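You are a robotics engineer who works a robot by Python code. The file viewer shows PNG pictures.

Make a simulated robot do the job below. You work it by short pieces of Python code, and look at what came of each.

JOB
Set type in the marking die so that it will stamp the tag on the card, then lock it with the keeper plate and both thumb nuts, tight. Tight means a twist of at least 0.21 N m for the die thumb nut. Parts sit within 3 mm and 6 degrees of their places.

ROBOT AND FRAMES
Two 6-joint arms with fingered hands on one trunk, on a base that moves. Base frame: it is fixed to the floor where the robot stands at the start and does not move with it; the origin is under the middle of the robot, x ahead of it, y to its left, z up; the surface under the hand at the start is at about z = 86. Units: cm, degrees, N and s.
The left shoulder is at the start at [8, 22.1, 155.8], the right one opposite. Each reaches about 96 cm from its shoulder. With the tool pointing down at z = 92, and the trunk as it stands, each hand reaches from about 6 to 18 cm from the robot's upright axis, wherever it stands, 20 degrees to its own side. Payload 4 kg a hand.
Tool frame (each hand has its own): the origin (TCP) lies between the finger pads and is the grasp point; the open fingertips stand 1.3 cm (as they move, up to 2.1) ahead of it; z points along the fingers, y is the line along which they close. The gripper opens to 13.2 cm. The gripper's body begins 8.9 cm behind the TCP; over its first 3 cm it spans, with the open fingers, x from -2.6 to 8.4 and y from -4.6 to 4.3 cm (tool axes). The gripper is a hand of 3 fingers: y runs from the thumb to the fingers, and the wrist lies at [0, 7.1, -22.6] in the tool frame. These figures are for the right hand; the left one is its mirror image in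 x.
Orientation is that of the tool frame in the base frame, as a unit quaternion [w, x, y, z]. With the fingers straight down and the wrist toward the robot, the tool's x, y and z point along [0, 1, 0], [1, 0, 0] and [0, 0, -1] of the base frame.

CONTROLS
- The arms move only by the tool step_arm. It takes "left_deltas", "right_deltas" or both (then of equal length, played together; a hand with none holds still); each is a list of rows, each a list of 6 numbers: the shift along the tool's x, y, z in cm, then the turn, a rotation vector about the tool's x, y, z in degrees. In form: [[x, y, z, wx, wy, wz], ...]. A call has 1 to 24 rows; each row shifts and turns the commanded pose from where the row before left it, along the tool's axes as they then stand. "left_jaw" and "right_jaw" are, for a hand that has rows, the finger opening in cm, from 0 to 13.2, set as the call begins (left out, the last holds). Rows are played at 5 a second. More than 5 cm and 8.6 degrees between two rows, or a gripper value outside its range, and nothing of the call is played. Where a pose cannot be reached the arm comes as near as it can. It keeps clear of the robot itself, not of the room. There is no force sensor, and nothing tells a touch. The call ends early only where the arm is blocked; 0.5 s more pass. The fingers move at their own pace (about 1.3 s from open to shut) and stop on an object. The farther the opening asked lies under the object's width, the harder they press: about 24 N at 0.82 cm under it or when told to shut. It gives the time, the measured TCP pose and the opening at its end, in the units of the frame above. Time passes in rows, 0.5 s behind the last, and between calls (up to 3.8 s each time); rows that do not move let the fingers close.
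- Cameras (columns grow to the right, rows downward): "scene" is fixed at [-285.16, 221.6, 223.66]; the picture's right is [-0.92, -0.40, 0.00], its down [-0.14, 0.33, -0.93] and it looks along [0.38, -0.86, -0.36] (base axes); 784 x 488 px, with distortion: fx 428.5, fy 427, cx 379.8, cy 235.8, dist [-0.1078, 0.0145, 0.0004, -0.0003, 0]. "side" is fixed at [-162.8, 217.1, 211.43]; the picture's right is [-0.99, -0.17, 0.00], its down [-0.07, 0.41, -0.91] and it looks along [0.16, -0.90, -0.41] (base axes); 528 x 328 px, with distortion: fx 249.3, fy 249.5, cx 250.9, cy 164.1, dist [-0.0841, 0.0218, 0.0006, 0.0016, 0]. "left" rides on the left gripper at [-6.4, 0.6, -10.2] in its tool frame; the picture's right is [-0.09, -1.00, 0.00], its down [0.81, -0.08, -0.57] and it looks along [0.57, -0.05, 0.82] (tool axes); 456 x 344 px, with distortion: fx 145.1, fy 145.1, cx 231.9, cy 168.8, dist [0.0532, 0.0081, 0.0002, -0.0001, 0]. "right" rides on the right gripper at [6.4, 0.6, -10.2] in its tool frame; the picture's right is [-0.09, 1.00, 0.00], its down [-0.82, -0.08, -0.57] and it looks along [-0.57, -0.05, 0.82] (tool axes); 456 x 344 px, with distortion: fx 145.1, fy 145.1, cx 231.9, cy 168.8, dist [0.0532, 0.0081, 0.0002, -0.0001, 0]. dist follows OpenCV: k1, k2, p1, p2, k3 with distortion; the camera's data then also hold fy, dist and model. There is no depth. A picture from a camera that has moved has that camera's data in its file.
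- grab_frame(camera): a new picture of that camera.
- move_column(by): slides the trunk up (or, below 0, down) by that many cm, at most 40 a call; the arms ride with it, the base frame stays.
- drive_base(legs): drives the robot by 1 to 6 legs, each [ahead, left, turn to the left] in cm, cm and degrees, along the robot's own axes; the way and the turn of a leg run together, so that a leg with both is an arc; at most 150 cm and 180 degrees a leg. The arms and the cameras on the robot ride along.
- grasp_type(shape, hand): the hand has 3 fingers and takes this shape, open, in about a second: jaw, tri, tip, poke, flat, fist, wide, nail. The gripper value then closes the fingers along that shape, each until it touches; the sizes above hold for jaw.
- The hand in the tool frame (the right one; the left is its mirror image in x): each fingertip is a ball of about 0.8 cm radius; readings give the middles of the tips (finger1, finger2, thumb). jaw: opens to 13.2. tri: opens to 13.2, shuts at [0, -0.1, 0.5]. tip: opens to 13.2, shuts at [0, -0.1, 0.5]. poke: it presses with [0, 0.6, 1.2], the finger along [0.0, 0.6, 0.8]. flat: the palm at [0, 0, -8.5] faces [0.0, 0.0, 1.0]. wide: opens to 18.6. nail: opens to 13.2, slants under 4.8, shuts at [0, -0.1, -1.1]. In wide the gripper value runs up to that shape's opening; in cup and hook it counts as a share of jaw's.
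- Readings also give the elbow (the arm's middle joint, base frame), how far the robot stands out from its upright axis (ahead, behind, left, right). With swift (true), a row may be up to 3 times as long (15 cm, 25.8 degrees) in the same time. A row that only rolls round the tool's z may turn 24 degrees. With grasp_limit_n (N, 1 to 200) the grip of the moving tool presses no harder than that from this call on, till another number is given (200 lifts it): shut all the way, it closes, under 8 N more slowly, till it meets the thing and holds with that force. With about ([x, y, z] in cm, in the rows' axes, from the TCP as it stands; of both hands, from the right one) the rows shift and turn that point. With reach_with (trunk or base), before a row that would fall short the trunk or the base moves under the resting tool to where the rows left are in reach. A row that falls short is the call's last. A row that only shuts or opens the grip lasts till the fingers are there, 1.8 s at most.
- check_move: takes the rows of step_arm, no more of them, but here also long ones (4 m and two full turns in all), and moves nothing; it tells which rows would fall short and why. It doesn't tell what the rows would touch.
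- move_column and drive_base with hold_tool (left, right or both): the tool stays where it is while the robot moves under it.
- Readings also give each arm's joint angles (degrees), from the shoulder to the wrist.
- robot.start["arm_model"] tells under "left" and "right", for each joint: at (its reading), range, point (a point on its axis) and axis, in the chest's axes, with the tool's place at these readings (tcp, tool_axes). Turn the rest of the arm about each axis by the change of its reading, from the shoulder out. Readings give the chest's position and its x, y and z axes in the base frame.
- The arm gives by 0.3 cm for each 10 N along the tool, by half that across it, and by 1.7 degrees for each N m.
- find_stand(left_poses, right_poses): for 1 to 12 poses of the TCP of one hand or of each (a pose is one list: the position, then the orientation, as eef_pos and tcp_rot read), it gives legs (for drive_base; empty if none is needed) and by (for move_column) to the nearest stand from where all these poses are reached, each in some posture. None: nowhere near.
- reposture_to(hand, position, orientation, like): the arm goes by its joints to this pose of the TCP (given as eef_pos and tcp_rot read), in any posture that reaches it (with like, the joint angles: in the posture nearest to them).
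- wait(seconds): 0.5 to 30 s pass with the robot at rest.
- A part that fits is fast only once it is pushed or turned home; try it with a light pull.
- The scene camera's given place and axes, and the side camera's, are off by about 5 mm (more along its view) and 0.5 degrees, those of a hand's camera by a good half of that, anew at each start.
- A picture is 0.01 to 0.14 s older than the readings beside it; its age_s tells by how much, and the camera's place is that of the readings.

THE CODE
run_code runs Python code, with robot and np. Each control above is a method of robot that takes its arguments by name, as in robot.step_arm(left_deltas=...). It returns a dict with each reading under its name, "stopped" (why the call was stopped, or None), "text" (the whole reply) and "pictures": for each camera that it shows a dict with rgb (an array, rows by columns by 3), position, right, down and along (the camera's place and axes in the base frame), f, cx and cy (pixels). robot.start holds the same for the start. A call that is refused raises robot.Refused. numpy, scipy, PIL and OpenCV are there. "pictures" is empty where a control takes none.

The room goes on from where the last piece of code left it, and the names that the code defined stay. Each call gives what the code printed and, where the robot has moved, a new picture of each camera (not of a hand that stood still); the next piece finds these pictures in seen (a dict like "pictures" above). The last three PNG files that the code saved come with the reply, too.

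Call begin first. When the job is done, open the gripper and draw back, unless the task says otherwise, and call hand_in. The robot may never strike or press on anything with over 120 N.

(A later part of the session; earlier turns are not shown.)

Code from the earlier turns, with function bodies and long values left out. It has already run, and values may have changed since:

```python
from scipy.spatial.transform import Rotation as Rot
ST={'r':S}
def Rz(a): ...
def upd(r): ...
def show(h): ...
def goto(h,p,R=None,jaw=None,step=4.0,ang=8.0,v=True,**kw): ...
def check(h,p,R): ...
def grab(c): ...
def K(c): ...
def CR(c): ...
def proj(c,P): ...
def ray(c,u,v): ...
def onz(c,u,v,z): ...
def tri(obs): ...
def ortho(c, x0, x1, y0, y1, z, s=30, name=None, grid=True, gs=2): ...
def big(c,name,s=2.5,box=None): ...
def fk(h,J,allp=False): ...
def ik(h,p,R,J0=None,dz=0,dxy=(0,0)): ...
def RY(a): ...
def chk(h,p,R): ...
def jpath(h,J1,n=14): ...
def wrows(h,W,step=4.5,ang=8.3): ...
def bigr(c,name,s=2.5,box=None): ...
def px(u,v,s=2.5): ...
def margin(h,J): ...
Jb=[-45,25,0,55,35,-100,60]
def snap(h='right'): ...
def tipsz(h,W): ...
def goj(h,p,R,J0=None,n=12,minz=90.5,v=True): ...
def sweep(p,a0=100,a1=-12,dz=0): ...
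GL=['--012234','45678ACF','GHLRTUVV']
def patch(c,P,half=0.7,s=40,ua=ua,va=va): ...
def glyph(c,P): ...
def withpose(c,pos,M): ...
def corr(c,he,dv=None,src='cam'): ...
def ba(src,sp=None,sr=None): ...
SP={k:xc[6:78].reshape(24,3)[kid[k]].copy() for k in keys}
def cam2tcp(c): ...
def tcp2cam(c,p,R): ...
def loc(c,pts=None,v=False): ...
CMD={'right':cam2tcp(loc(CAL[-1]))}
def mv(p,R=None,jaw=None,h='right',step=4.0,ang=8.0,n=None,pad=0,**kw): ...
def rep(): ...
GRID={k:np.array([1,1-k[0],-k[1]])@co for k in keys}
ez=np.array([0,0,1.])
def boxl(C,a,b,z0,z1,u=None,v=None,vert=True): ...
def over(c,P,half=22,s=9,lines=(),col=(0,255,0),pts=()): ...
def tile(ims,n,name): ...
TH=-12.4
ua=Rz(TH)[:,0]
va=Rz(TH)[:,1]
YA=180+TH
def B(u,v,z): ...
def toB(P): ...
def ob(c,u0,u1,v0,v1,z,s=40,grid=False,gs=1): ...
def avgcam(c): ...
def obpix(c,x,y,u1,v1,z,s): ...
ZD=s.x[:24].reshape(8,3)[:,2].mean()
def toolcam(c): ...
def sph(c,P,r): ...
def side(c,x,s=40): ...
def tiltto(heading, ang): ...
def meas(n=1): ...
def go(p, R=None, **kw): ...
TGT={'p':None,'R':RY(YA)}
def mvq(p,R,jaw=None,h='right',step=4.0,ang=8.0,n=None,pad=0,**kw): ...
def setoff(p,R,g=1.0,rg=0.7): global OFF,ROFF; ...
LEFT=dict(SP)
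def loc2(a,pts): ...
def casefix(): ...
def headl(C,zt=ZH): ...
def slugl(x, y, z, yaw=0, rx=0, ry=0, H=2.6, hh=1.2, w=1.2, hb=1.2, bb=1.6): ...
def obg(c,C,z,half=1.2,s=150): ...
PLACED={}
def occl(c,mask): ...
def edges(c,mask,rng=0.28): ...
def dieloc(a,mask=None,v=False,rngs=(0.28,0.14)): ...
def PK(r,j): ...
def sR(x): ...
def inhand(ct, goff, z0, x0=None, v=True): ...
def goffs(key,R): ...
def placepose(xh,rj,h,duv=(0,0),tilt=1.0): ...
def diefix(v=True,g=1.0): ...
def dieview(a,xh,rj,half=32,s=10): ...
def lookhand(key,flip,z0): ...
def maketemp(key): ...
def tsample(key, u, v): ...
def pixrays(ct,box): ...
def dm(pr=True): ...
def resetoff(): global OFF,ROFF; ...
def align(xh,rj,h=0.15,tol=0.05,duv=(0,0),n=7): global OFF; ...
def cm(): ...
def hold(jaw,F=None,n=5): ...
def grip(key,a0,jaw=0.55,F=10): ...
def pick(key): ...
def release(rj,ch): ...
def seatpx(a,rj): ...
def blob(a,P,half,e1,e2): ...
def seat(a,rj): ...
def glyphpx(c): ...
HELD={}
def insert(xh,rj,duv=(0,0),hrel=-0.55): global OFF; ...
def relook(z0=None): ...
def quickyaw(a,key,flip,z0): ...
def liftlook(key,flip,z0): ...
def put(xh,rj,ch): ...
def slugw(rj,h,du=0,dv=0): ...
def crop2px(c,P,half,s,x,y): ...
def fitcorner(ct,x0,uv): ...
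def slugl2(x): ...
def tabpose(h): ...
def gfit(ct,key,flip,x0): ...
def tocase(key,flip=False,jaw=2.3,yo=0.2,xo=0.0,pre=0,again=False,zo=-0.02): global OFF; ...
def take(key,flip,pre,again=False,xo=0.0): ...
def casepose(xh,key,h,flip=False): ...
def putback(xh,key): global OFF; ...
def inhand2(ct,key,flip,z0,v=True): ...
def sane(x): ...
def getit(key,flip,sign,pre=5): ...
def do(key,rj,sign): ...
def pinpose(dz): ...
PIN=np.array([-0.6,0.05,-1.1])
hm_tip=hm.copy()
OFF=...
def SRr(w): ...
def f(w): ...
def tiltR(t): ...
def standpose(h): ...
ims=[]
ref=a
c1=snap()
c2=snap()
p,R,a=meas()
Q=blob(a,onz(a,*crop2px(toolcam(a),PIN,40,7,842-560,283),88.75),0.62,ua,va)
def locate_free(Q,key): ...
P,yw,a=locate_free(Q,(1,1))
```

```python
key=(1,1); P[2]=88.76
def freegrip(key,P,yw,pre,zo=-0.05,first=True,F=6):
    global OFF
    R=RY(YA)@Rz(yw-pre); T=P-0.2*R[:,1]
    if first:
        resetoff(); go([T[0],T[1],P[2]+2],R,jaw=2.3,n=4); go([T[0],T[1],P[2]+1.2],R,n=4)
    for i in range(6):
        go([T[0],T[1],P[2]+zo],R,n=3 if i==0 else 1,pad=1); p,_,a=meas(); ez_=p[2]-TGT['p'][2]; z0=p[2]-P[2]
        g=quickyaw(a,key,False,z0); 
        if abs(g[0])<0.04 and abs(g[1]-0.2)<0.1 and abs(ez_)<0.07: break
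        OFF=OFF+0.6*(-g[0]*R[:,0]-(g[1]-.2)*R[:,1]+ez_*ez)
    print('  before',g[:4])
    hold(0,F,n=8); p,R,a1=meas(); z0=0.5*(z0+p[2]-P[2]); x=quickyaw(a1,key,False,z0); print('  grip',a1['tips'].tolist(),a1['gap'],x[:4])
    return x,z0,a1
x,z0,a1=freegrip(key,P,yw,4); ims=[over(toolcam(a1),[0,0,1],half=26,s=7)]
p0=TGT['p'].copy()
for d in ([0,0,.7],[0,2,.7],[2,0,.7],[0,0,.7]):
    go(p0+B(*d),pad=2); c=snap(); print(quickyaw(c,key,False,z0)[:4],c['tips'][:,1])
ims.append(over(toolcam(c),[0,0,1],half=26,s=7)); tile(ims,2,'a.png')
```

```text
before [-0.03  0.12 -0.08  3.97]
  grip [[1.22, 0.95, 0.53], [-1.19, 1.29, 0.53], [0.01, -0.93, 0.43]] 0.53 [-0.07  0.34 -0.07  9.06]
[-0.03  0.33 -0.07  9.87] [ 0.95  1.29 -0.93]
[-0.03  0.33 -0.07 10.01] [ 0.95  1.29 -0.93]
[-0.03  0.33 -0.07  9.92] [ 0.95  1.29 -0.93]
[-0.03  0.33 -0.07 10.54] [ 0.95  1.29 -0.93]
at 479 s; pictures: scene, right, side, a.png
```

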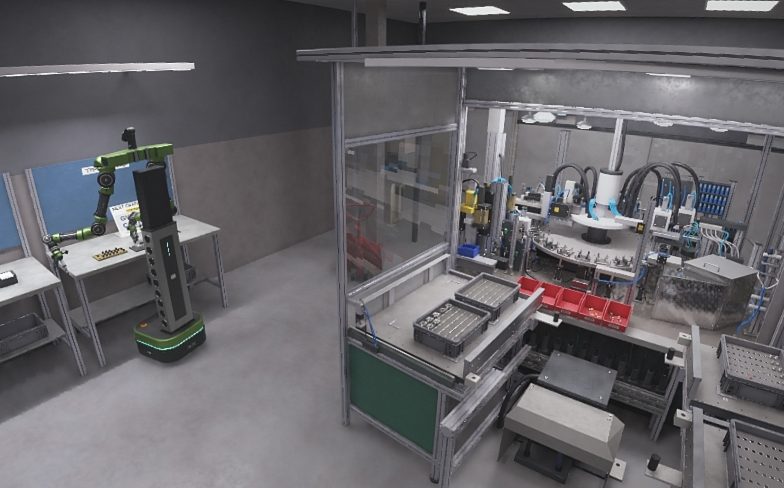

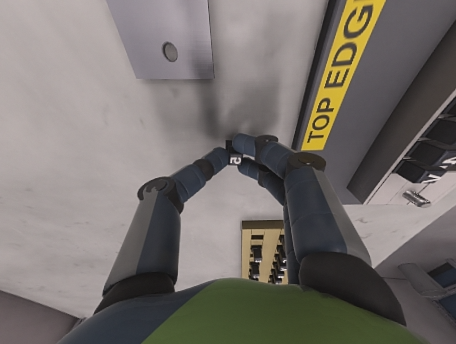

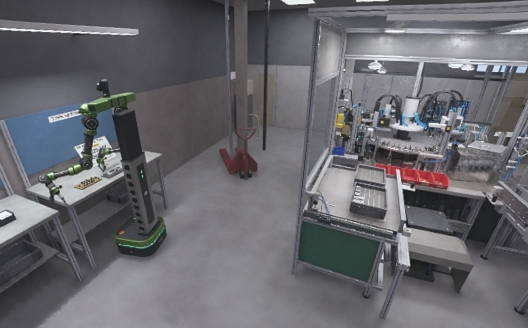

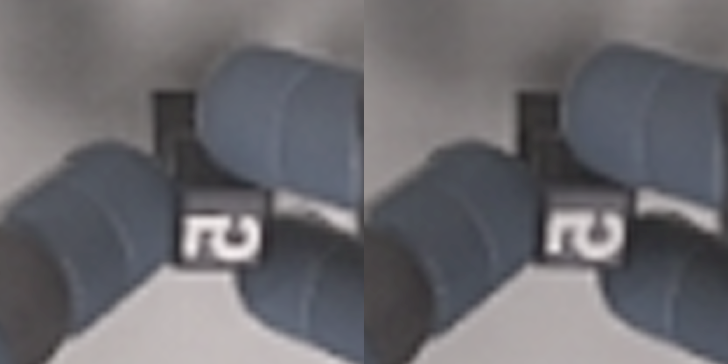

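```python
def insert(xh,rj,duv=(0,0),hrel=-0.45):
    global OFF
    key,flip=HELD['key'],HELD['flip']; gref=gfit(HELD['ct'],key,flip,xh); xh0=xh.copy()
    def drift(a): return gfit(toolcam(a),key,flip,gref)-gref
    def bad(d): return not (np.linalg.norm(d[:2])<0.1 and abs(d[3])<4.5)
    def pic(a,box=False): return over(a,PK(*rj)+ez*.6,half=26,s=7,lines=boxl(PK(*rj),1.76,1.38,ZD,ZD) if box else ())
    side=0.15*(((rj[0],rj[1]+1) in PLACED)-((rj[0],rj[1]-1) in PLACED)); away=(duv[0],duv[1]+side)
    resetoff(); go(*placepose(xh,rj,2.5,away)); ds=[]
    for h,n,dd in ((1.95,6,away),(1.85,2,away),(0.7,3,away)):
        go(*placepose(xh,rj,h,dd),n=n); p,R,a=dm(False); e=p-TGT['p']; OFF=OFF+0.45*e; ds.append(drift(a))
        if bad(ds[-1]): print('  drift!',h,ds[-1]); return False,[pic(a)]
    d=np.mean(ds,0); print('  drift',d[[0,1,3]])
    if abs(d[3])>1.5 or np.linalg.norm(d[:2])>0.045: xh=xh0+d
    a=align(xh,rj,0.22,duv=duv); d0=drift(a); ims=[pic(a,True)]; ok=True
    if bad(d0): print('  drift!',d0); return False,ims
    for h in (-0.2,hrel):
        go(*placepose(xh,rj,h,duv),n=2,pad=1); p,R,a=dm(False); e=toB(p-TGT['p']); dg=drift(a)-d0
        print('  h',h,'err',e,'slip',dg[[0,1,3]],a['tips'][:2].tolist()); ims.append(pic(a))
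        if not np.linalg.norm(dg[:2])<0.09 or e[2]>(0.19 if h>-0.3 else 0.3): ok=False; break
    HELD['x']=xh
    return ok,ims
def sane(x): return x is not None and abs(x[0])<0.2 and 0<x[1]<0.5 and abs(x[3])<17 and abs(x[4])<7 and abs(x[5])<5 and HELD['nb']>=2 and HELD['nl']>=2
def release(rj,ch):
    hold(1.6,n=4); c=snap(); print('  open',c['tips'][:,1])
    go(TGT['p']+[0,0,2.3],step=1.2); PLACED[rj]=ch
    go(PK(*rj)+va*1.0+ez*4.6,RY(YA),jaw=2.3); p,R,a=dm(False)
    s_=seat(a,rj); print('  seated glyph',s_); HELD['seat']=s_
    return over(a,PK(*rj)+ez*.6,half=26,s=7,lines=boxl(PK(*rj),1.17,1.17,ZD+1.36,ZD+1.36))
go(TGT['p']+[0,0,3],step=1.5); HELD.update(key=key,flip=False,z0=z0); xh=relook(); im=over(HELD['ct'],[0,0,1],half=26,s=7,lines=slugl2(xh))
ok,ims=put(xh,(0,4),'5'); tile([im]+ims,4,'a.png')
```

```text
glyph only [-0.07  0.3  10.38] | in hand [-0.07  0.3  -0.08 11.26  1.63  0.24] foot [-0.06  0.22  2.71] n 5 4
  drift [0.07 0.   0.05]
  aligned 1 [-0.04 -0.04 -0.04]
  h -0.2 err [-0.02 -0.05 -0.1 ] slip [-0.    0.01 -0.09] [[1.23, 1.01, 0.42], [-1.19, 1.16, 0.55]]
  h -0.45 err [ 0.   -0.09 -0.09] slip [-0.    0.02  0.14] [[1.23, 1.01, 0.42], [-1.19, 1.16, 0.55]]
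  open [ 1.68  1.61 -1.7 ]
  seated glyph [0.04 0.13]
at 492 s; pictures: scene, right, side, a.png
```

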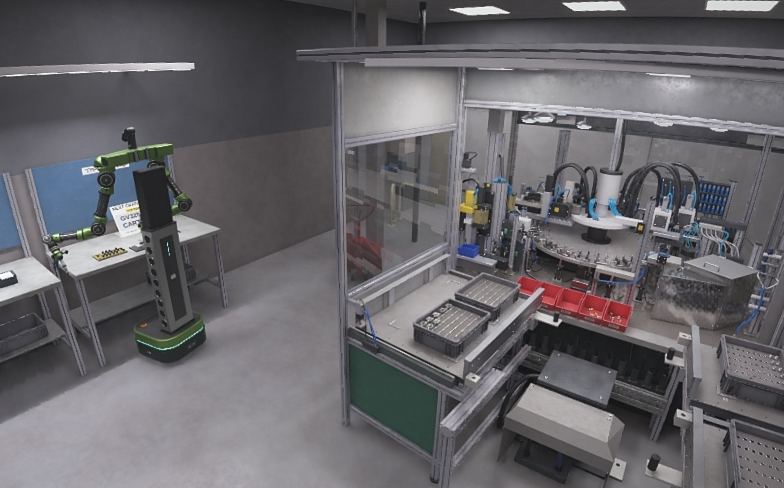

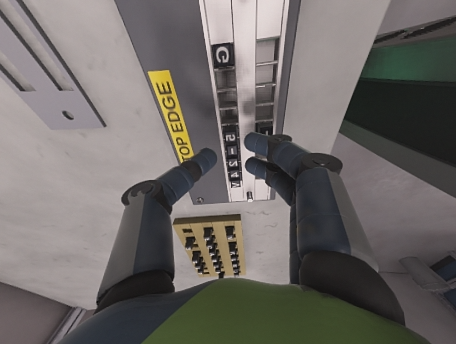

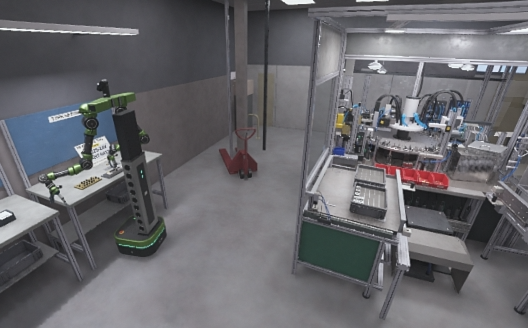

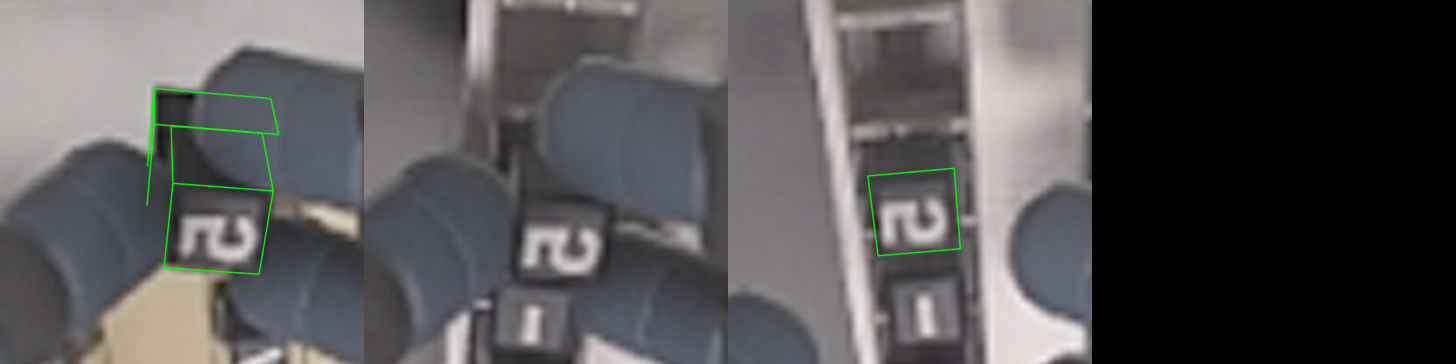

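```python
def take(key,flip,pre,again=False):
    a=tocase(key,flip,pre=pre,again=again,yo=0.27,zo=-0.05); LEFT.pop(key,None)
    x0=quickyaw(a,key,flip,-0.05)
    hold(0,6,n=8); p,R,a1,n=cm(); z0=0.5*(p[2]+cam2tcp(a)[0][2])-89.34
    x=quickyaw(a1,key,flip,z0); print('  before',x0[[0,1,3]],'grip',a1['tips'].tolist(),x[:4])
    return x,z0,[over(toolcam(a1),[0,0,1],half=26,s=7)]
def okyaw(x,sign): return 2<x[3]*sign<15
def getit(key,flip,sign,pre=4):
    pre=sign*pre; x,z0,ims=take(key,flip,pre)
    for k in range(3):
        if okyaw(x,sign): break
        hold(2.3,n=4); c=snap(); y=quickyaw(c,key,flip,z0)[3]; pre=pre+np.clip(sign*4-y,-18,18)
        print('  regrip; free yaw',y); x,z0,ims=take(key,flip,pre,again=True)
    return x,z0,ims
def do(key,rj,sign):
    ch=GL[key[0]][key[1]]; print('==',ch,key,'->',rj)
    x,z0,ims=getit(key,False,sign)
    if not okyaw(x,sign): print('wrong turn'); return False,ims
    xh,im=liftlook(key,False,z0); HELD['x']=xh
    ok,i2=put(xh,rj,ch)
    if ok and (HELD['seat'] is None or np.abs(HELD['seat']).max()>0.25): ok=False
    return ok,[im]+i2
ok,ims=do((0,4),(0,5),1)
if ok: ok,i2=do((0,6),(0,6),1); ims+=i2
tile(ims,3,'a.png')
```

```text
== 2 (0, 4) -> (0, 5)
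  at type 4 5 [-0.02 -0.01  0.01] glyph [-0.07  0.24]
  before [-0.04  0.23  3.07] grip [[1.23, 0.81, 0.41], [-1.24, 1.23, 0.55], [-0.08, -0.86, 0.4]] [-0.08  0.32 -0.04  7.49]
  glyph only [-0.05  0.27  8.45] | in hand [-0.05  0.27 -0.04  9.41  2.65 -0.47] foot [-0.07  0.14  2.74] n 4 4
  drift [ 0.01 -0.01  0.43]
  aligned 2 [ 0.01  0.01 -0.05]
  h -0.2 err [-0.01  0.01  0.05] slip [-0.01  0.   -0.69] [[1.21, 0.9, 0.5], [-1.13, 1.1, 0.57]]
  h -0.45 err [ 0.03  0.04 -0.03] slip [-0.01  0.03 -0.95] [[1.21, 0.9, 0.5], [-1.18, 1.23, 0.52]]
  open [ 1.57  1.53 -1.72]
  seated glyph [-0.04  0.08]
== 3 (0, 6) -> (0, 6)
  at type 2 2 [-0.01 -0.01 -0.03] glyph [-0.09  0.25]
  before [-0.06  0.24  4.17] grip [[1.29, 0.75, 0.38], [-1.24, 1.18, 0.61], [-0.01, -1.05, 0.35]] [-0.09  0.33 -0.08  8.36]
  glyph only [-0.07  0.35  8.15] | in hand [-0.06  0.36 -0.09 11.03  5.21  1.84] foot [0.03 0.1  2.69] n 4 4
  drift [ 0.01 -0.06  2.  ]
  aligned 1 [-0.01  0.03 -0.02]
  h -0.2 err [ 0.03 -0.01 -0.08] slip [-0.04  0.02  2.06] [[1.2, 0.91, 0.52], [-1.23, 1.09, 0.51]]
  h -0.45 err [-0.03 -0.05 -0.02] slip [-0.04  0.04 -0.3 ] [[1.2, 0.91, 0.52], [-1.23, 1.09, 0.51]]
  open [ 1.66  1.64 -1.64]
  seated glyph [-0.01  0.12]
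at 542 s; pictures: scene, right, side, a.png
```

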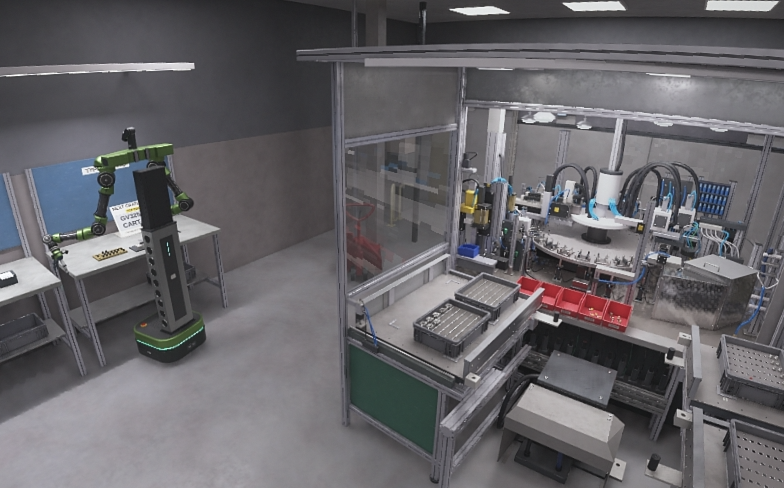

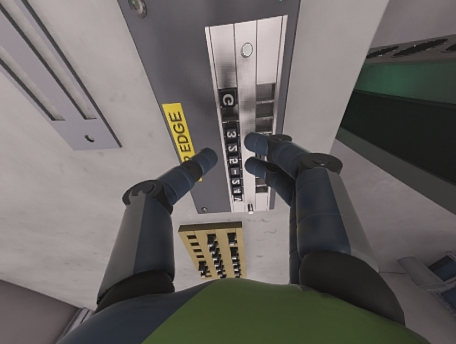

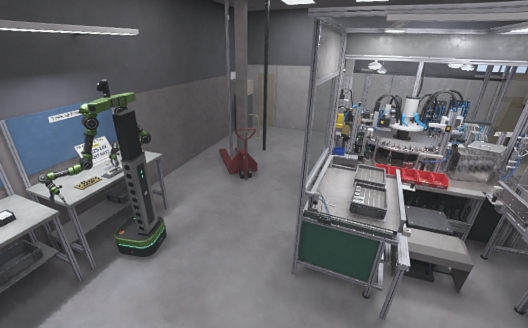

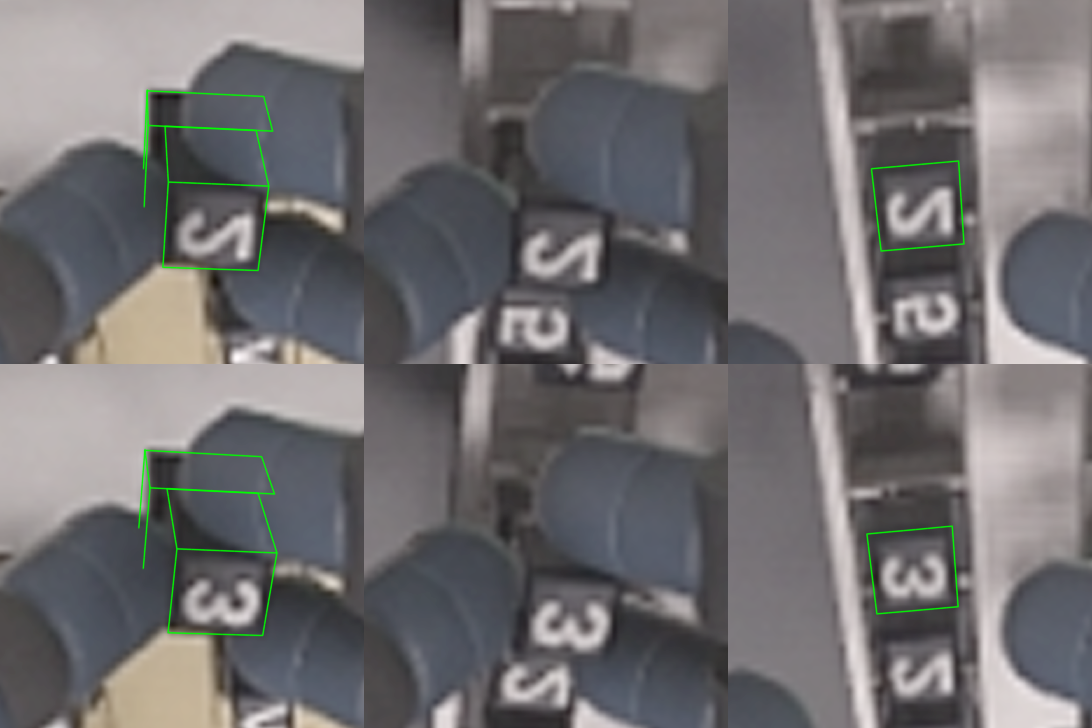

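```python
for rj,yw in (((1,5),11),((1,6),11),((1,7),11),((1,8),11),((0,7),11),((0,7),-11),((1,3),-11),((1,0),-11)):
    x=np.array([0,.3,-.05,yw,2,0]); print(rj,yw,[ik('right',*placepose(x,rj,h)) for h in (2.5,-0.5)])
ok,ims=do((2,4),(1,5),1)
if ok: ok,i2=do((0,2),(1,3),-1); ims+=i2
tile(ims,3,'a.png')
```

```text
(1, 5) 11 [(array([ -31.,  -41.,    0.,  124.,  -25.,  -53., -138.]), 0.0), (array([ -31.,  -39.,    0.,  119.,  -26.,  -49., -135.]), 0.0)]
(1, 6) 11 [(array([ -26.,  -42.,    0.,  125.,  -21.,  -50., -144.]), 0.0), (array([ -26.,  -41.,    0.,  119.,  -23.,  -46., -142.]), 0.0)]
(1, 7) 11 [(array([ -19.,  -44.,    0.,  125.,  -17.,  -47., -152.]), 0.0), (array([ -19.,  -42.,    0.,  120.,  -18.,  -43., -150.]), 0.0)]
(1, 8) 11 [(array([ -11.,  -45.,    0.,  126.,  -11.,  -44., -162.]), 0.0), (array([ -11.,  -43.,    0.,  120.,  -12.,  -40., -161.]), 0.0)]
(0, 7) 11 [(array([ -11.,  -39.,    0.,  124.,  -10.,  -48., -163.]), 0.0), (array([ -11.,  -38.,    0.,  118.,  -11.,  -44., -162.]), 0.0)]
(0, 7) -11 [(array([ -20.,  -37.,    0.,  123.,  -29.,  -60., -128.]), 0.0), (array([ -20.,  -36.,    0.,  117.,  -31.,  -56., -125.]), 0.0)]
(1, 3) -11 [(array([ -45.,  -34.,    0.,  122.,  -36.,  -75., -106.]), 0.0), (array([ -45.,  -33.,    0.,  116.,  -37.,  -71., -103.]), 0.0)]
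(1, 0) -11 [(array([ -52.,  -28.,    0.,  118.,  -37.,  -81., -102.]), 0.0), (array([-52., -27.,   0., 113., -38., -78., -99.]), 0.0)]
== T (2, 4) -> (1, 5)
  at type 6 5 [ 0.   -0.05 -0.  ] glyph [-0.09  0.31]
  before [-0.05  0.25  5.61] grip [[1.24, 0.89, 0.54], [-1.2, 1.26, 0.56], [0.06, -0.87, 0.41]] [-0.04  0.32 -0.04 10.24]
  glyph only [-0.02  0.33 11.4 ] | in hand [-0.02  0.33 -0.04 11.99  2.17  0.28] foot [-0.01  0.23  2.75] n 4 4
  drift [ 0.02 -0.    0.26]
  aligned 6 [ 0.04 -0.02 -0.03]
  h -0.2 err [-0.02 -0.01 -0.04] slip [-0.   -0.   -0.01] [[1.16, 0.94, 0.58], [-1.18, 1.22, 0.6]]
  h -0.45 err [ 0.01 -0.06  0.07] slip [ 0.01  0.01 -0.57] [[1.16, 0.94, 0.58], [-1.18, 1.22, 0.6]]
  open [ 1.6   1.68 -1.74]
  seated glyph [0.12 0.05]
== 0 (0, 2) -> (1, 3)
  at type 2 6 [-0.1  -0.03 -0.03] glyph [-0.11  0.17]
  before [-0.08  0.15 -3.62] grip [[1.22, 0.53, 0.53], [-1.18, 1.29, 0.7], [-0.02, -1.07, 0.44]] [-0.14  0.24 -0.07 -1.3 ]
  regrip; free yaw 0.8027621302268756
  at type 3 6 [ 0.05  0.03 -0.02] glyph [-0.    0.25]
  before [ 0.03  0.24 -3.71] grip [[1.19, 1.22, 0.51], [-1.19, 0.63, 0.44], [-0.03, -1.14, 0.41]] [  0.05   0.22  -0.07 -15.23]
  regrip; free yaw -14.234257647255676
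  at type 3 5 [-0.08  0.02  0.02] glyph [-0.03  0.15]
  before [-0.01  0.14 -2.72] grip [[1.17, 1.07, 0.46], [-1.2, 0.76, 0.51], [0.01, -1.24, 0.41]] [-0.01  0.1  -0.03 -4.7 ]
  glyph only [ -0.04   0.18 -10.86] | in hand [ -0.04   0.18  -0.04 -10.05   2.23   2.22] foot [0.07 0.08 2.75] n 11 4
  drift [ 0.01 -0.02  0.44]
  aligned 1 [-0.01  0.02  0.09]
  h -0.2 err [-0.07 -0.05  0.05] slip [ 0.    0.   -0.08] [[1.17, 1.07, 0.46], [-1.17, 0.79, 0.48]]
  h -0.45 err [-0.05 -0.03  0.04] slip [0.01 0.01 1.49] [[1.17, 1.07, 0.46], [-1.17, 0.79, 0.48]]
  open [ 1.63  1.57 -1.65]
  seated glyph [0.05 0.1 ]
at 609 s; pictures: scene, right, side, a.png
```

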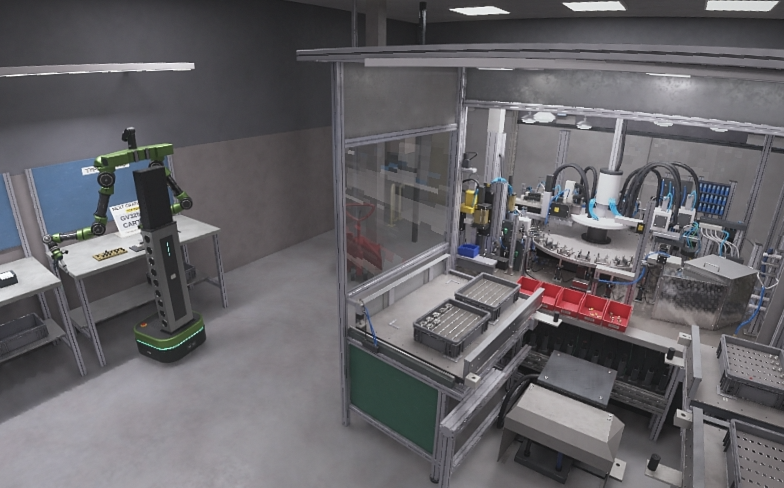

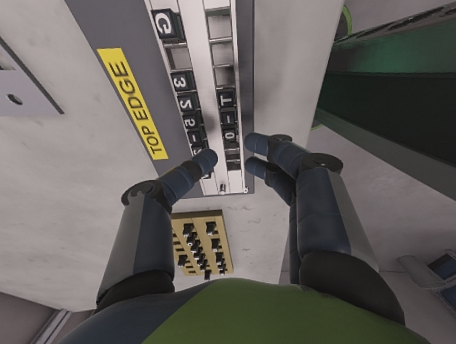

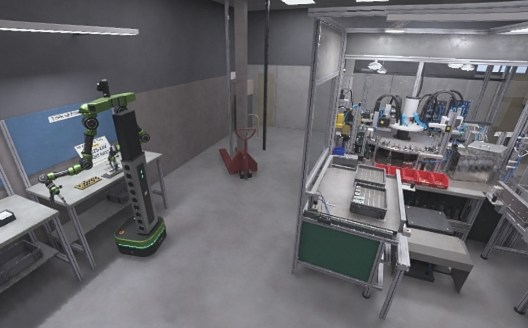

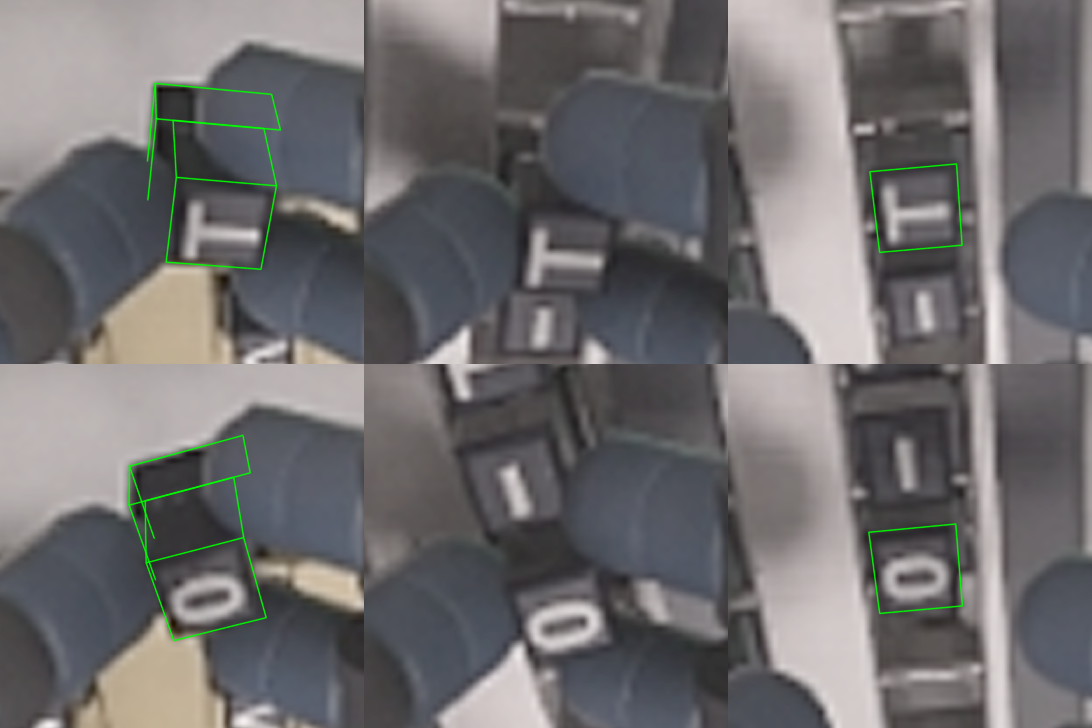

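```python
for key,pre in (((2,7),4),((1,5),4),((0,3),-4),((1,0),-4)):
    R=RY(TH)@Rz(-pre); P=GRID[key]-0.27*R[:,1]; print(key,[ik('right',[P[0],P[1],z],R,Jb) for z in (89.3,92.4)])
TURN=np.array([47.5,29.5,93.3])
def toflip():
    resetoff(); go(np.r_[TGT['p'][:2],max(TGT['p'][2],94.0)]); go(B(36,24,94.3),RY(YA)); go(TURN,RY(130)); go(TURN,RY(60),ang=8); go(TURN,RY(TH),ang=8)
def unflip():
    go(TURN,RY(TH),step=3); resetoff(); go(TURN,RY(60),ang=6); go(TURN,RY(130),ang=6); go(B(36,26,94.3),RY(YA),ang=6,step=3)
toflip()
def take(key,flip,pre,again=False):
    a=tocase(key,flip,pre=pre,again=again,yo=0.27,zo=ZO); LEFT.pop(key,None)
    x0=quickyaw(a,key,flip,ZO)
    hold(0,6,n=8); p,R,a1,n=cm(); z0=0.5*(p[2]+cam2tcp(a)[0][2])-89.34
    x=quickyaw(a1,key,flip,z0); print('  before',x0[[0,1,3]],'grip',a1['tips'].tolist(),x[:4])
    return x,z0,[over(toolcam(a1),[0,0,1],half=26,s=7)]
ZO=0.04; key=(2,7); x,z0,ims=getit(key,True,1); ZO=-0.05
tile(ims,1,'a.png')
```

```text
(2, 7) [(array([ -37.,    6.,    0.,   78.,   30., -112.,   50.]), 0.0), (array([ -37.,    5.,    0.,   84.,   31., -115.,   53.]), 0.65)]
(1, 5) [(array([ -38.,   18.,    0.,   61.,   29., -108.,   48.]), 0.0), (array([ -38.,   17.,    0.,   69.,   30., -113.,   51.]), 0.0)]
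(0, 3) [(array([-37.,  33.,   0.,  38.,  32., -96.,  50.]), 0.0), (array([ -37.,   30.,    0.,   49.,   32., -103.,   54.]), 0.0)]
(1, 0) [(array([-46.,  47.,   0.,  12.,  35., -81.,  50.]), 1.3), (array([-46.,  45.,   0.,  21.,  35., -88.,  54.]), 0.0)]
  at type 5 3 [ 0.    0.01 -0.05] glyph [0.01 0.23]
  before [-0.03  0.25  3.4 ] grip [[1.2, 1.17, 0.51], [-1.2, 0.55, 0.53], [0.01, -1.07, 0.26]] [ 0.09  0.2   0.   -2.25]
  regrip; free yaw 0.06995919804317682
  at type 1 3 [-0.06  0.01  0.02] glyph [-0.06  0.27]
  before [-0.07  0.25  2.71] grip [[1.21, 0.82, 0.55], [-1.24, 1.31, 0.58], [-0.03, -1.04, 0.39]] [-0.12  0.31  0.06 12.88]
at 633 s; pictures: scene, right, side, a.png
```

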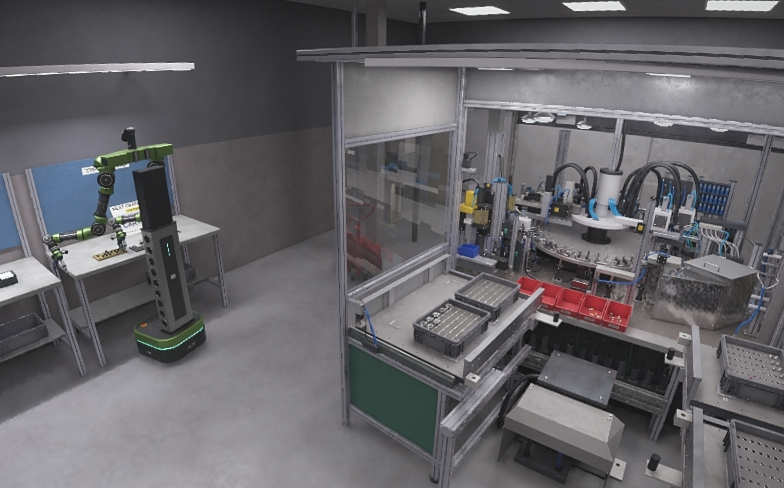

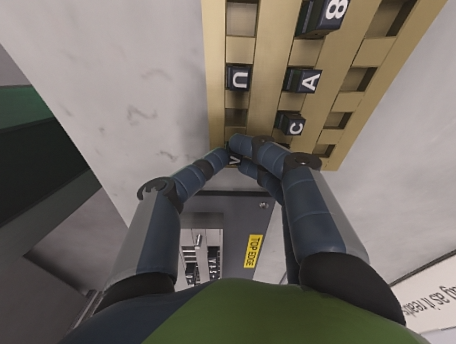

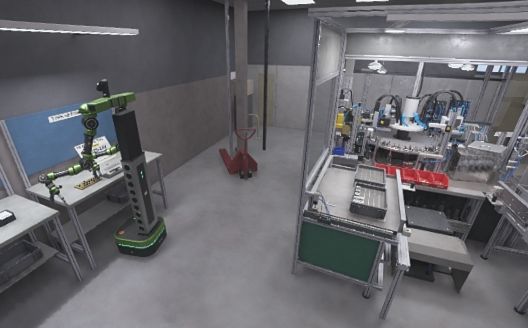

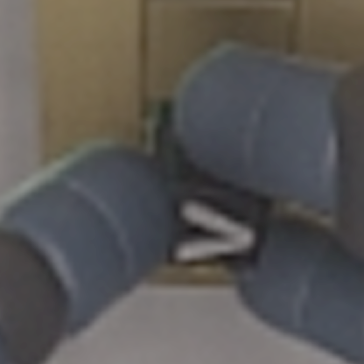

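```python
print(OFF,toB(meas()[0]-CMD['right'][0]))
p0=TGT['p'].copy(); Rg=TGT['R']; J=None
wp=[p0+[0,0,1.7],p0+B(0.8,2.4,2.9),p0+B(3,5,3.6),TURN]
for q in wp:
    J,e=ik('right',q,Rg,J); print(q,J,e); assert e<0.1
go(p0+[0,0,1.2],step=0.5); go(wp[0]); go(wp[1],step=1); go(wp[2],step=2)
HELD.update(key=key,flip=True,z0=z0); unflip(); xh=relook(); im=over(HELD['ct'],[0,0,1],half=26,s=7,lines=slugl2(xh))
p,R,a=meas(); print('raw',toB(p-CMD['right'][0]),np.degrees(Rot.from_matrix(R@CMD['right'][1].T).as_rotvec()))
tile([im],1,'a.png')
```

```text
[-0.07  0.14 -0.16] [-0.22  0.05 -0.13]
[36.83 18.99 91.08] [ -38.    6.    0.   81.   29. -115.   48.] 0.48
Traceback (most recent call last):
  File "code92", line 6, in <module>
    J,e=ik('right',q,Rg,J); print(q,J,e); assert e<0.1
                                                 ^^^^^
AssertionError
at 633 s; pictures: none, as the robot has not moved
```

```python
wp=[(p0+[0,0,1.1],Rg),(p0+B(0,0.3,1.6),RY(TH-12)),(p0+B(0.8,2.4,2.9),RY(TH-12)),(p0+B(3,5,3.6),RY(TH-8)),(TURN,RY(TH))]; J=None
for q,R in wp:
    J,e=ik('right',q,R,J); print(q,J,e); assert e<0.1
go(*wp[0],step=0.4); go(*wp[1],ang=5); go(*wp[2],step=1); go(*wp[3],step=2)
HELD.update(key=key,flip=True,z0=z0); unflip(); xh=relook(); im=over(HELD['ct'],[0,0,1],half=26,s=7,lines=slugl2(xh))
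p,R,a=meas(); print('raw',toB(p-CMD['right'][0]),np.degrees(Rot.from_matrix(R@CMD['right'][1].T).as_rotvec()))
tile([im],1,'a.png')
```

```text
[36.83 18.99 90.48] [ -38.    6.    0.   80.   29. -115.   48.] 0.07
[36.89 19.28 90.98] [ -36.    4.    0.   84.   36. -107.   65.] 0.0
[38.12 21.16 92.28] [ -37.    7.    0.   83.   36. -107.   67.] 0.0
[40.83 23.22 92.98] [ -37.   13.    0.   76.   35. -109.   63.] 0.0
[47.5 29.5 93.3] [ -39.   32.    0.   47.   31. -104.   52.] 0.0
  glyph only [-0.11  0.32 15.49] | in hand [-0.11  0.32  0.07 17.16  2.9   2.32] foot [0.   0.18 2.85] n 0 1
raw [-0.17  0.11 -0.02] [ 0.02  0.03 -0.42]
at 648 s; pictures: scene, right, side, a.png
```

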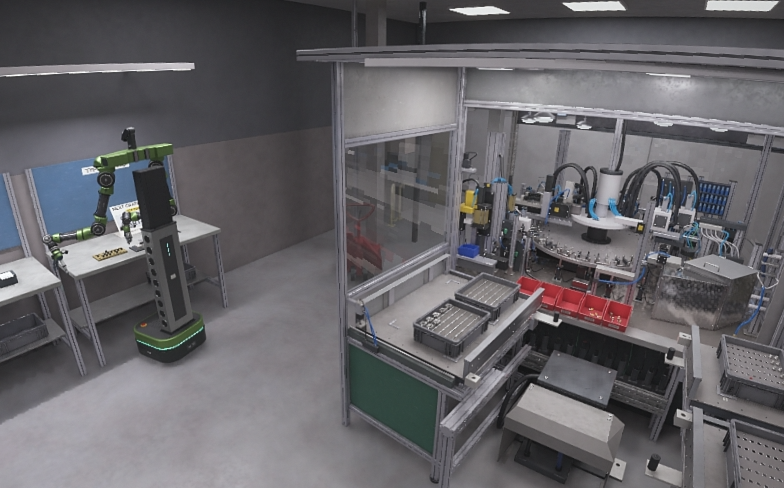

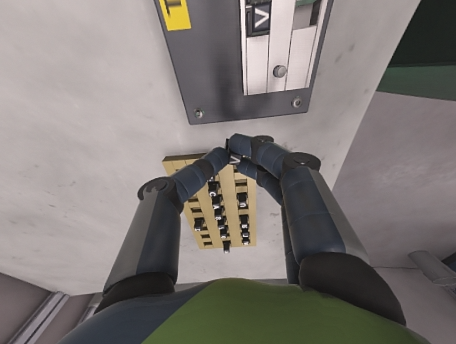

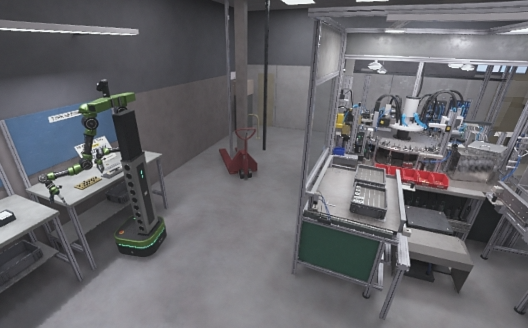

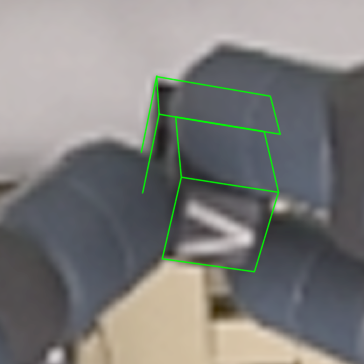

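```python
xh=fitcorner(HELD['ct'],xh,crop2px(HELD['ct'],[0,0,1],26,7,158,80)); print(xh)
ok=putback(xh,(2,6)); print(ok)
if ok:
    key=(2,6); go(GRID[key]+va*3+ez*3.5,RY(YA),pad=1); p,R,a,n=cm(); Q=blob(a,GRID[key],0.62,ua,va); print('V now',toB(Q-SP[key]))
    d=(Q-SP[key])*[1,1,0]; GRID[key]=GRID[key]+d; SP[key]=SP[key]+d
    y=gfit(toolcam(a),key,False,np.r_[R.T@(GRID[key]-p),0,0,0])[3]; print('yaw',y)
    ZO=0.04; x,z0,ims=take(key,False,3-y); ZO=-0.05
    tile([over(a,GRID[key]-ez,half=26,s=7)]+ims,2,'a.png')
```

```text
[-0.11  0.32  0.07 17.16  2.62  0.56]
[ 0.   -0.03  0.02] [ 0. -0.  0.]
True
V now [0.08 0.07 0.01]
yaw 2.680534603482625
  at type 3 3 [ 0.01 -0.01 -0.05] glyph [-0.03  0.32]
  before [-0.03  0.27  3.69] grip [[1.22, 1.05, 0.5], [-1.28, 1.28, 0.49], [-0.03, -1.05, 0.28]] [-0.08  0.25 -0.01  6.04]
at 667 s; pictures: scene, right, side, a.png
```

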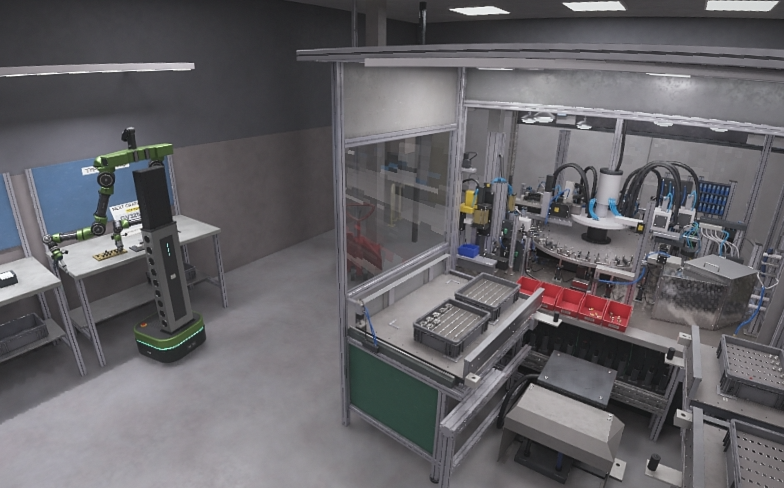

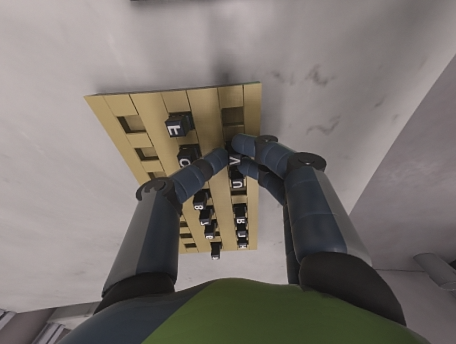

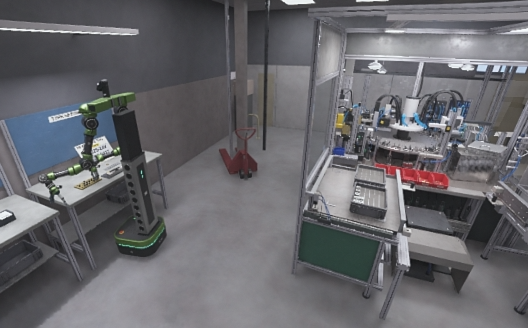

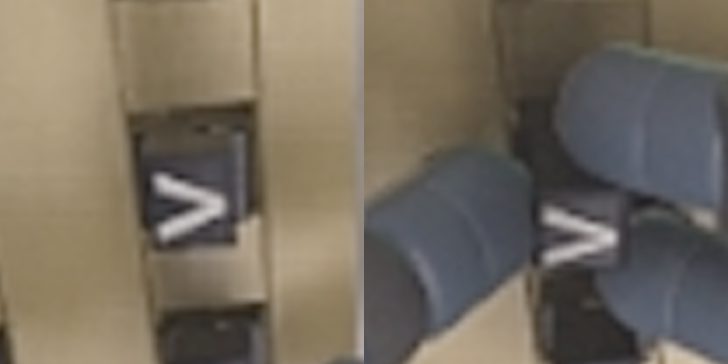

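```python
xh,im=liftlook(key,False,z0); print(sane(xh)); rj=(0,7)
assert sane(xh)
gref=gfit(HELD['ct'],key,False,xh)
def drift(a): return gfit(toolcam(a),HELD['key'],HELD['flip'],gref)-gref
resetoff(); go(*placepose(xh,rj,2.5)); ds=[]
go(*placepose(xh,rj,1.95),n=6); p,R,a=dm(False); OFF=OFF+0.45*(p-TGT['p']); ds.append(drift(a))
a=align(xh,rj,1.8,tol=0.07); ds.append(drift(a))
go(*placepose(xh,rj,0.7),n=3); p,R,a=dm(); OFF=OFF+0.45*(p-TGT['p']); ds.append(drift(a)); print(np.array(ds)[:,[0,1,3]])
assert np.abs(np.array(ds)[:,:2]).max()<0.1
a=align(xh,rj,0.35,tol=0.04,n=10); d0=drift(a); ims=[im,over(a,PK(*rj)+ez*1.5,half=26,s=7)]
for h in (0.05,-0.2,-0.4):
    go(*placepose(xh,rj,h),n=1,pad=2); p,R,a=dm(False); e=toB(p-TGT['p']); dg=drift(a)-d0
    print('h',h,'err',e,'slip',dg[[0,1,3]],a['tips'].tolist(),ST['r']['chest position']); ims.append(over(a,PK(*rj)+ez*1.5,half=26,s=7))
    if not np.linalg.norm(dg[:2])<0.1 or e[2]>0.3: break
tile(ims,3,'a.png')
```

```text
glyph only [-0.02  0.16 11.27] | in hand [-0.02  0.16 -0.01 10.25 -1.76  0.02] foot [-0.02  0.25  2.78] n 4 4
True
  aligned 2 [-0.05 -0.02 -0.06]
676.2 21 err [ 0.01 -0.15 -0.06] raw [-0.19 -0.16 -0.21] [ 0.23 -0.34 -0.19] [3.05, 14.9, 155.82]
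[[0.04 0.02 1.04]
 [0.04 0.02 1.13]
 [0.04 0.02 0.9 ]]
  aligned 1 [0.   0.03 0.01]
h 0.05 err [0.04 0.   0.15] slip [-0.04  0.04 -1.52] [[1.16, 0.91, 0.38], [-1.16, 1.17, 0.51], [0.0, -1.01, 0.4]] [3.01, 14.93, 155.82]
h -0.2 err [-0.07 -0.02  0.28] slip [-0.07  0.03 -1.52] [[1.26, 0.86, 0.27], [-1.16, 1.17, 0.51], [0.0, -1.01, 0.4]] [3.07, 15.02, 155.77]
h -0.4 err [-0.05 -0.01  0.34] slip [-0.09  0.03 -2.14] [[1.16, 0.69, 0.3], [-1.16, 1.17, 0.51], [0.0, -1.01, 0.4]] [3.07, 15.01, 155.77]
at 680 s; pictures: scene, right, side, a.png
```

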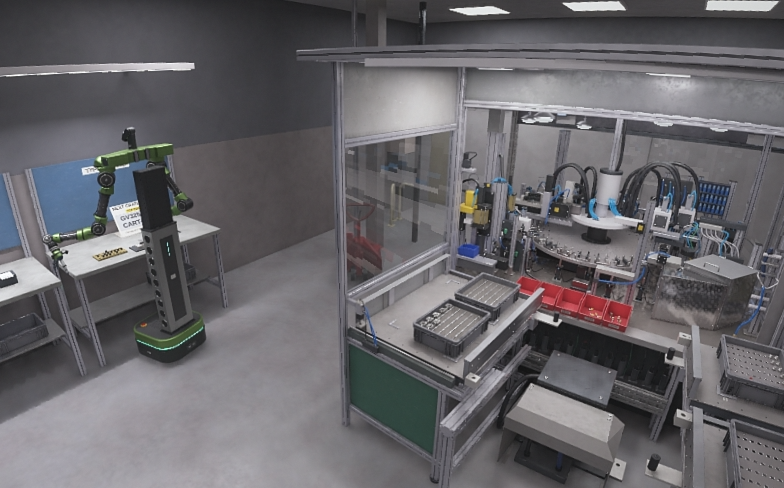

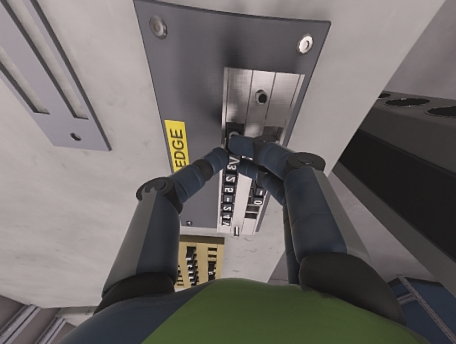

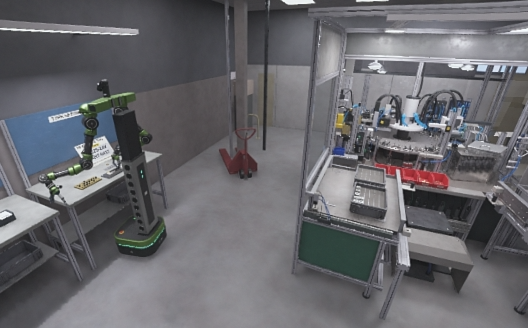

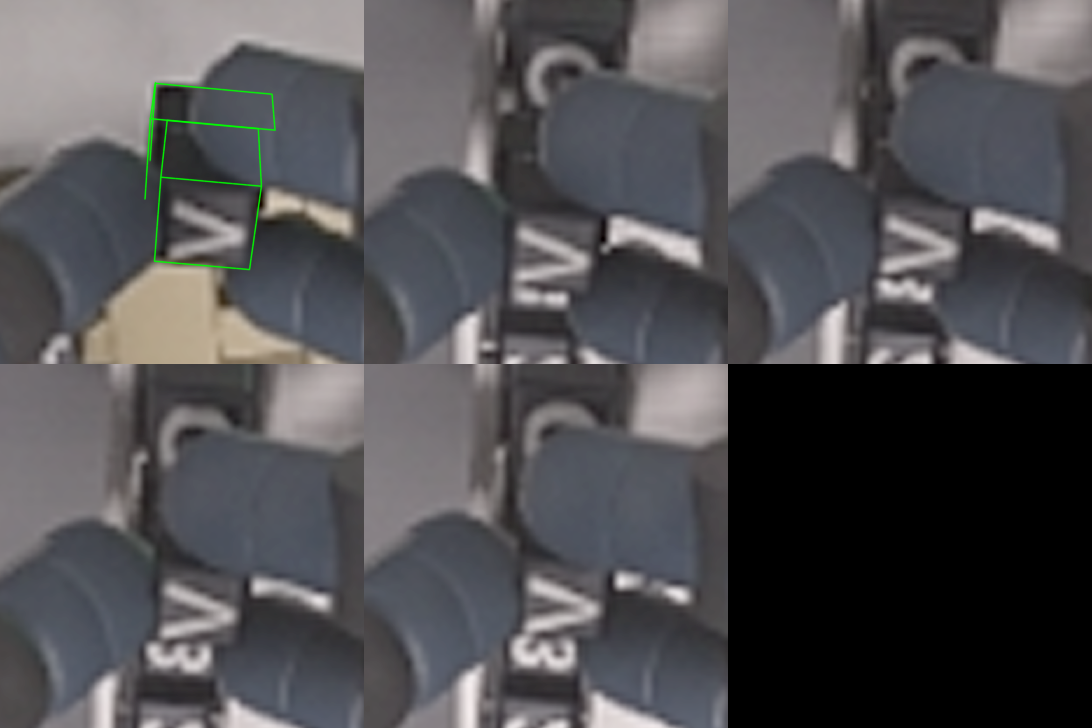

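```python
ims=[]; 
for h in (-0.6,-0.8):
    go(*placepose(xh,rj,h,(0.03,-0.04)),n=1,pad=3); p,R,a=dm(False); e=toB(p-TGT['p']); dg=drift(a)-d0
    Q=blob(a,PK(*rj)+ez*2.7,0.6,ua,va)
    print('h',h,'real',round(h+e[2],2),'err',e,'slip',dg[[0,1,3]],a['tips'].tolist(),'glyph',toB(Q-PK(*rj))); ims.append(over(a,PK(*rj)+ez*1.5,half=24,s=11))
    if not np.linalg.norm(dg[:2])<0.17 or h+e[2]<-0.25: break
tile(ims,2,'a.png')
```

```text
h -0.6 real -0.14 err [0.05 0.06 0.46] slip [-0.11  0.02 -2.03] [[1.17, 0.49, 0.21], [-1.16, 1.17, 0.51], [0.0, -1.01, 0.4]] glyph [0.08 0.16 2.7 ]
h -0.8 real -0.28 err [0.1  0.07 0.52] slip [-0.13  0.06 -1.74] [[1.2, 0.29, 0.15], [-1.25, 1.2, 0.38], [-0.03, -0.91, 0.28]] glyph [0.1  0.07 2.7 ]
at 682 s; pictures: scene, side, a.png
```

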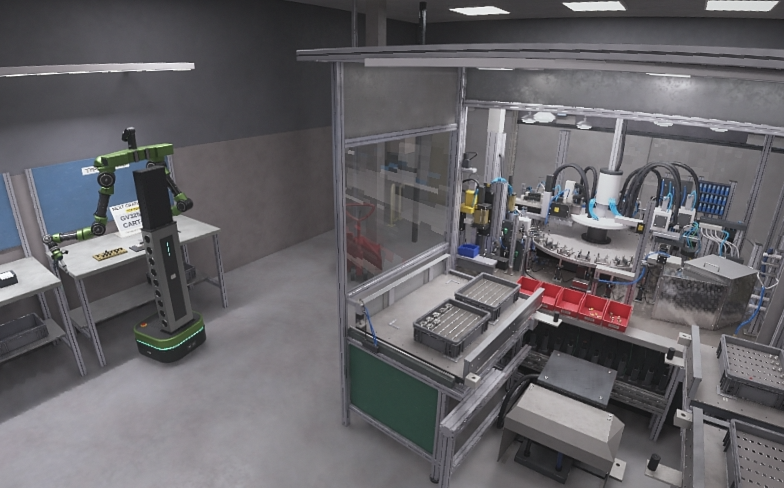

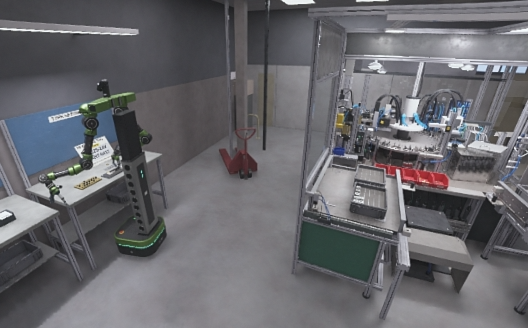

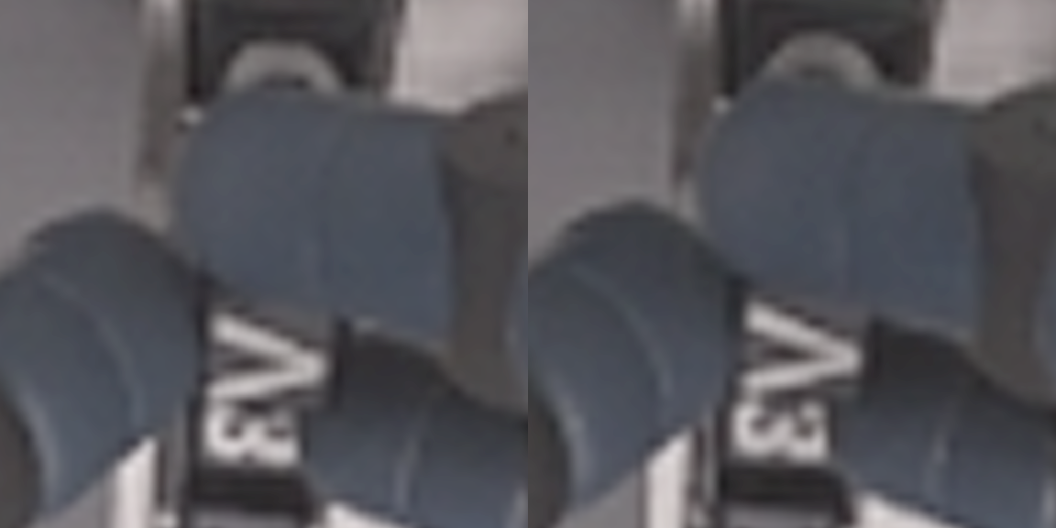

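```python
hold(1.5,n=4); p,R,a=dm(); print(a['tips'].tolist()); im1=over(a,PK(*rj)+ez*1.5,half=26,s=8)
go(TGT['p']+[0,0,1.0],step=0.5,pad=2); p,R,a=dm(); im2=over(a,PK(*rj)+ez*1.5,half=26,s=8,lines=boxl(PK(*rj),1.17,1.17,ZD+1.36,ZD+1.36))
tile([im1,im2],2,'a.png')
```

```text
688.0 20 err [0.29 0.1  0.23] raw [0.1  0.02 0.05] [ 0.1  -0.58 -0.16] [3.13, 15.02, 155.93]
[[1.26, 0.44, -0.06], [-1.2, 1.64, 0.39], [-0.04, -1.23, 0.34]]
689.6 22 err [-0.07  0.05 -0.2 ] raw [-0.27 -0.02 -0.38] [ 0.17 -0.35 -0.19] [3.11, 14.99, 155.92]
at 690 s; pictures: scene, right, side, a.png
```

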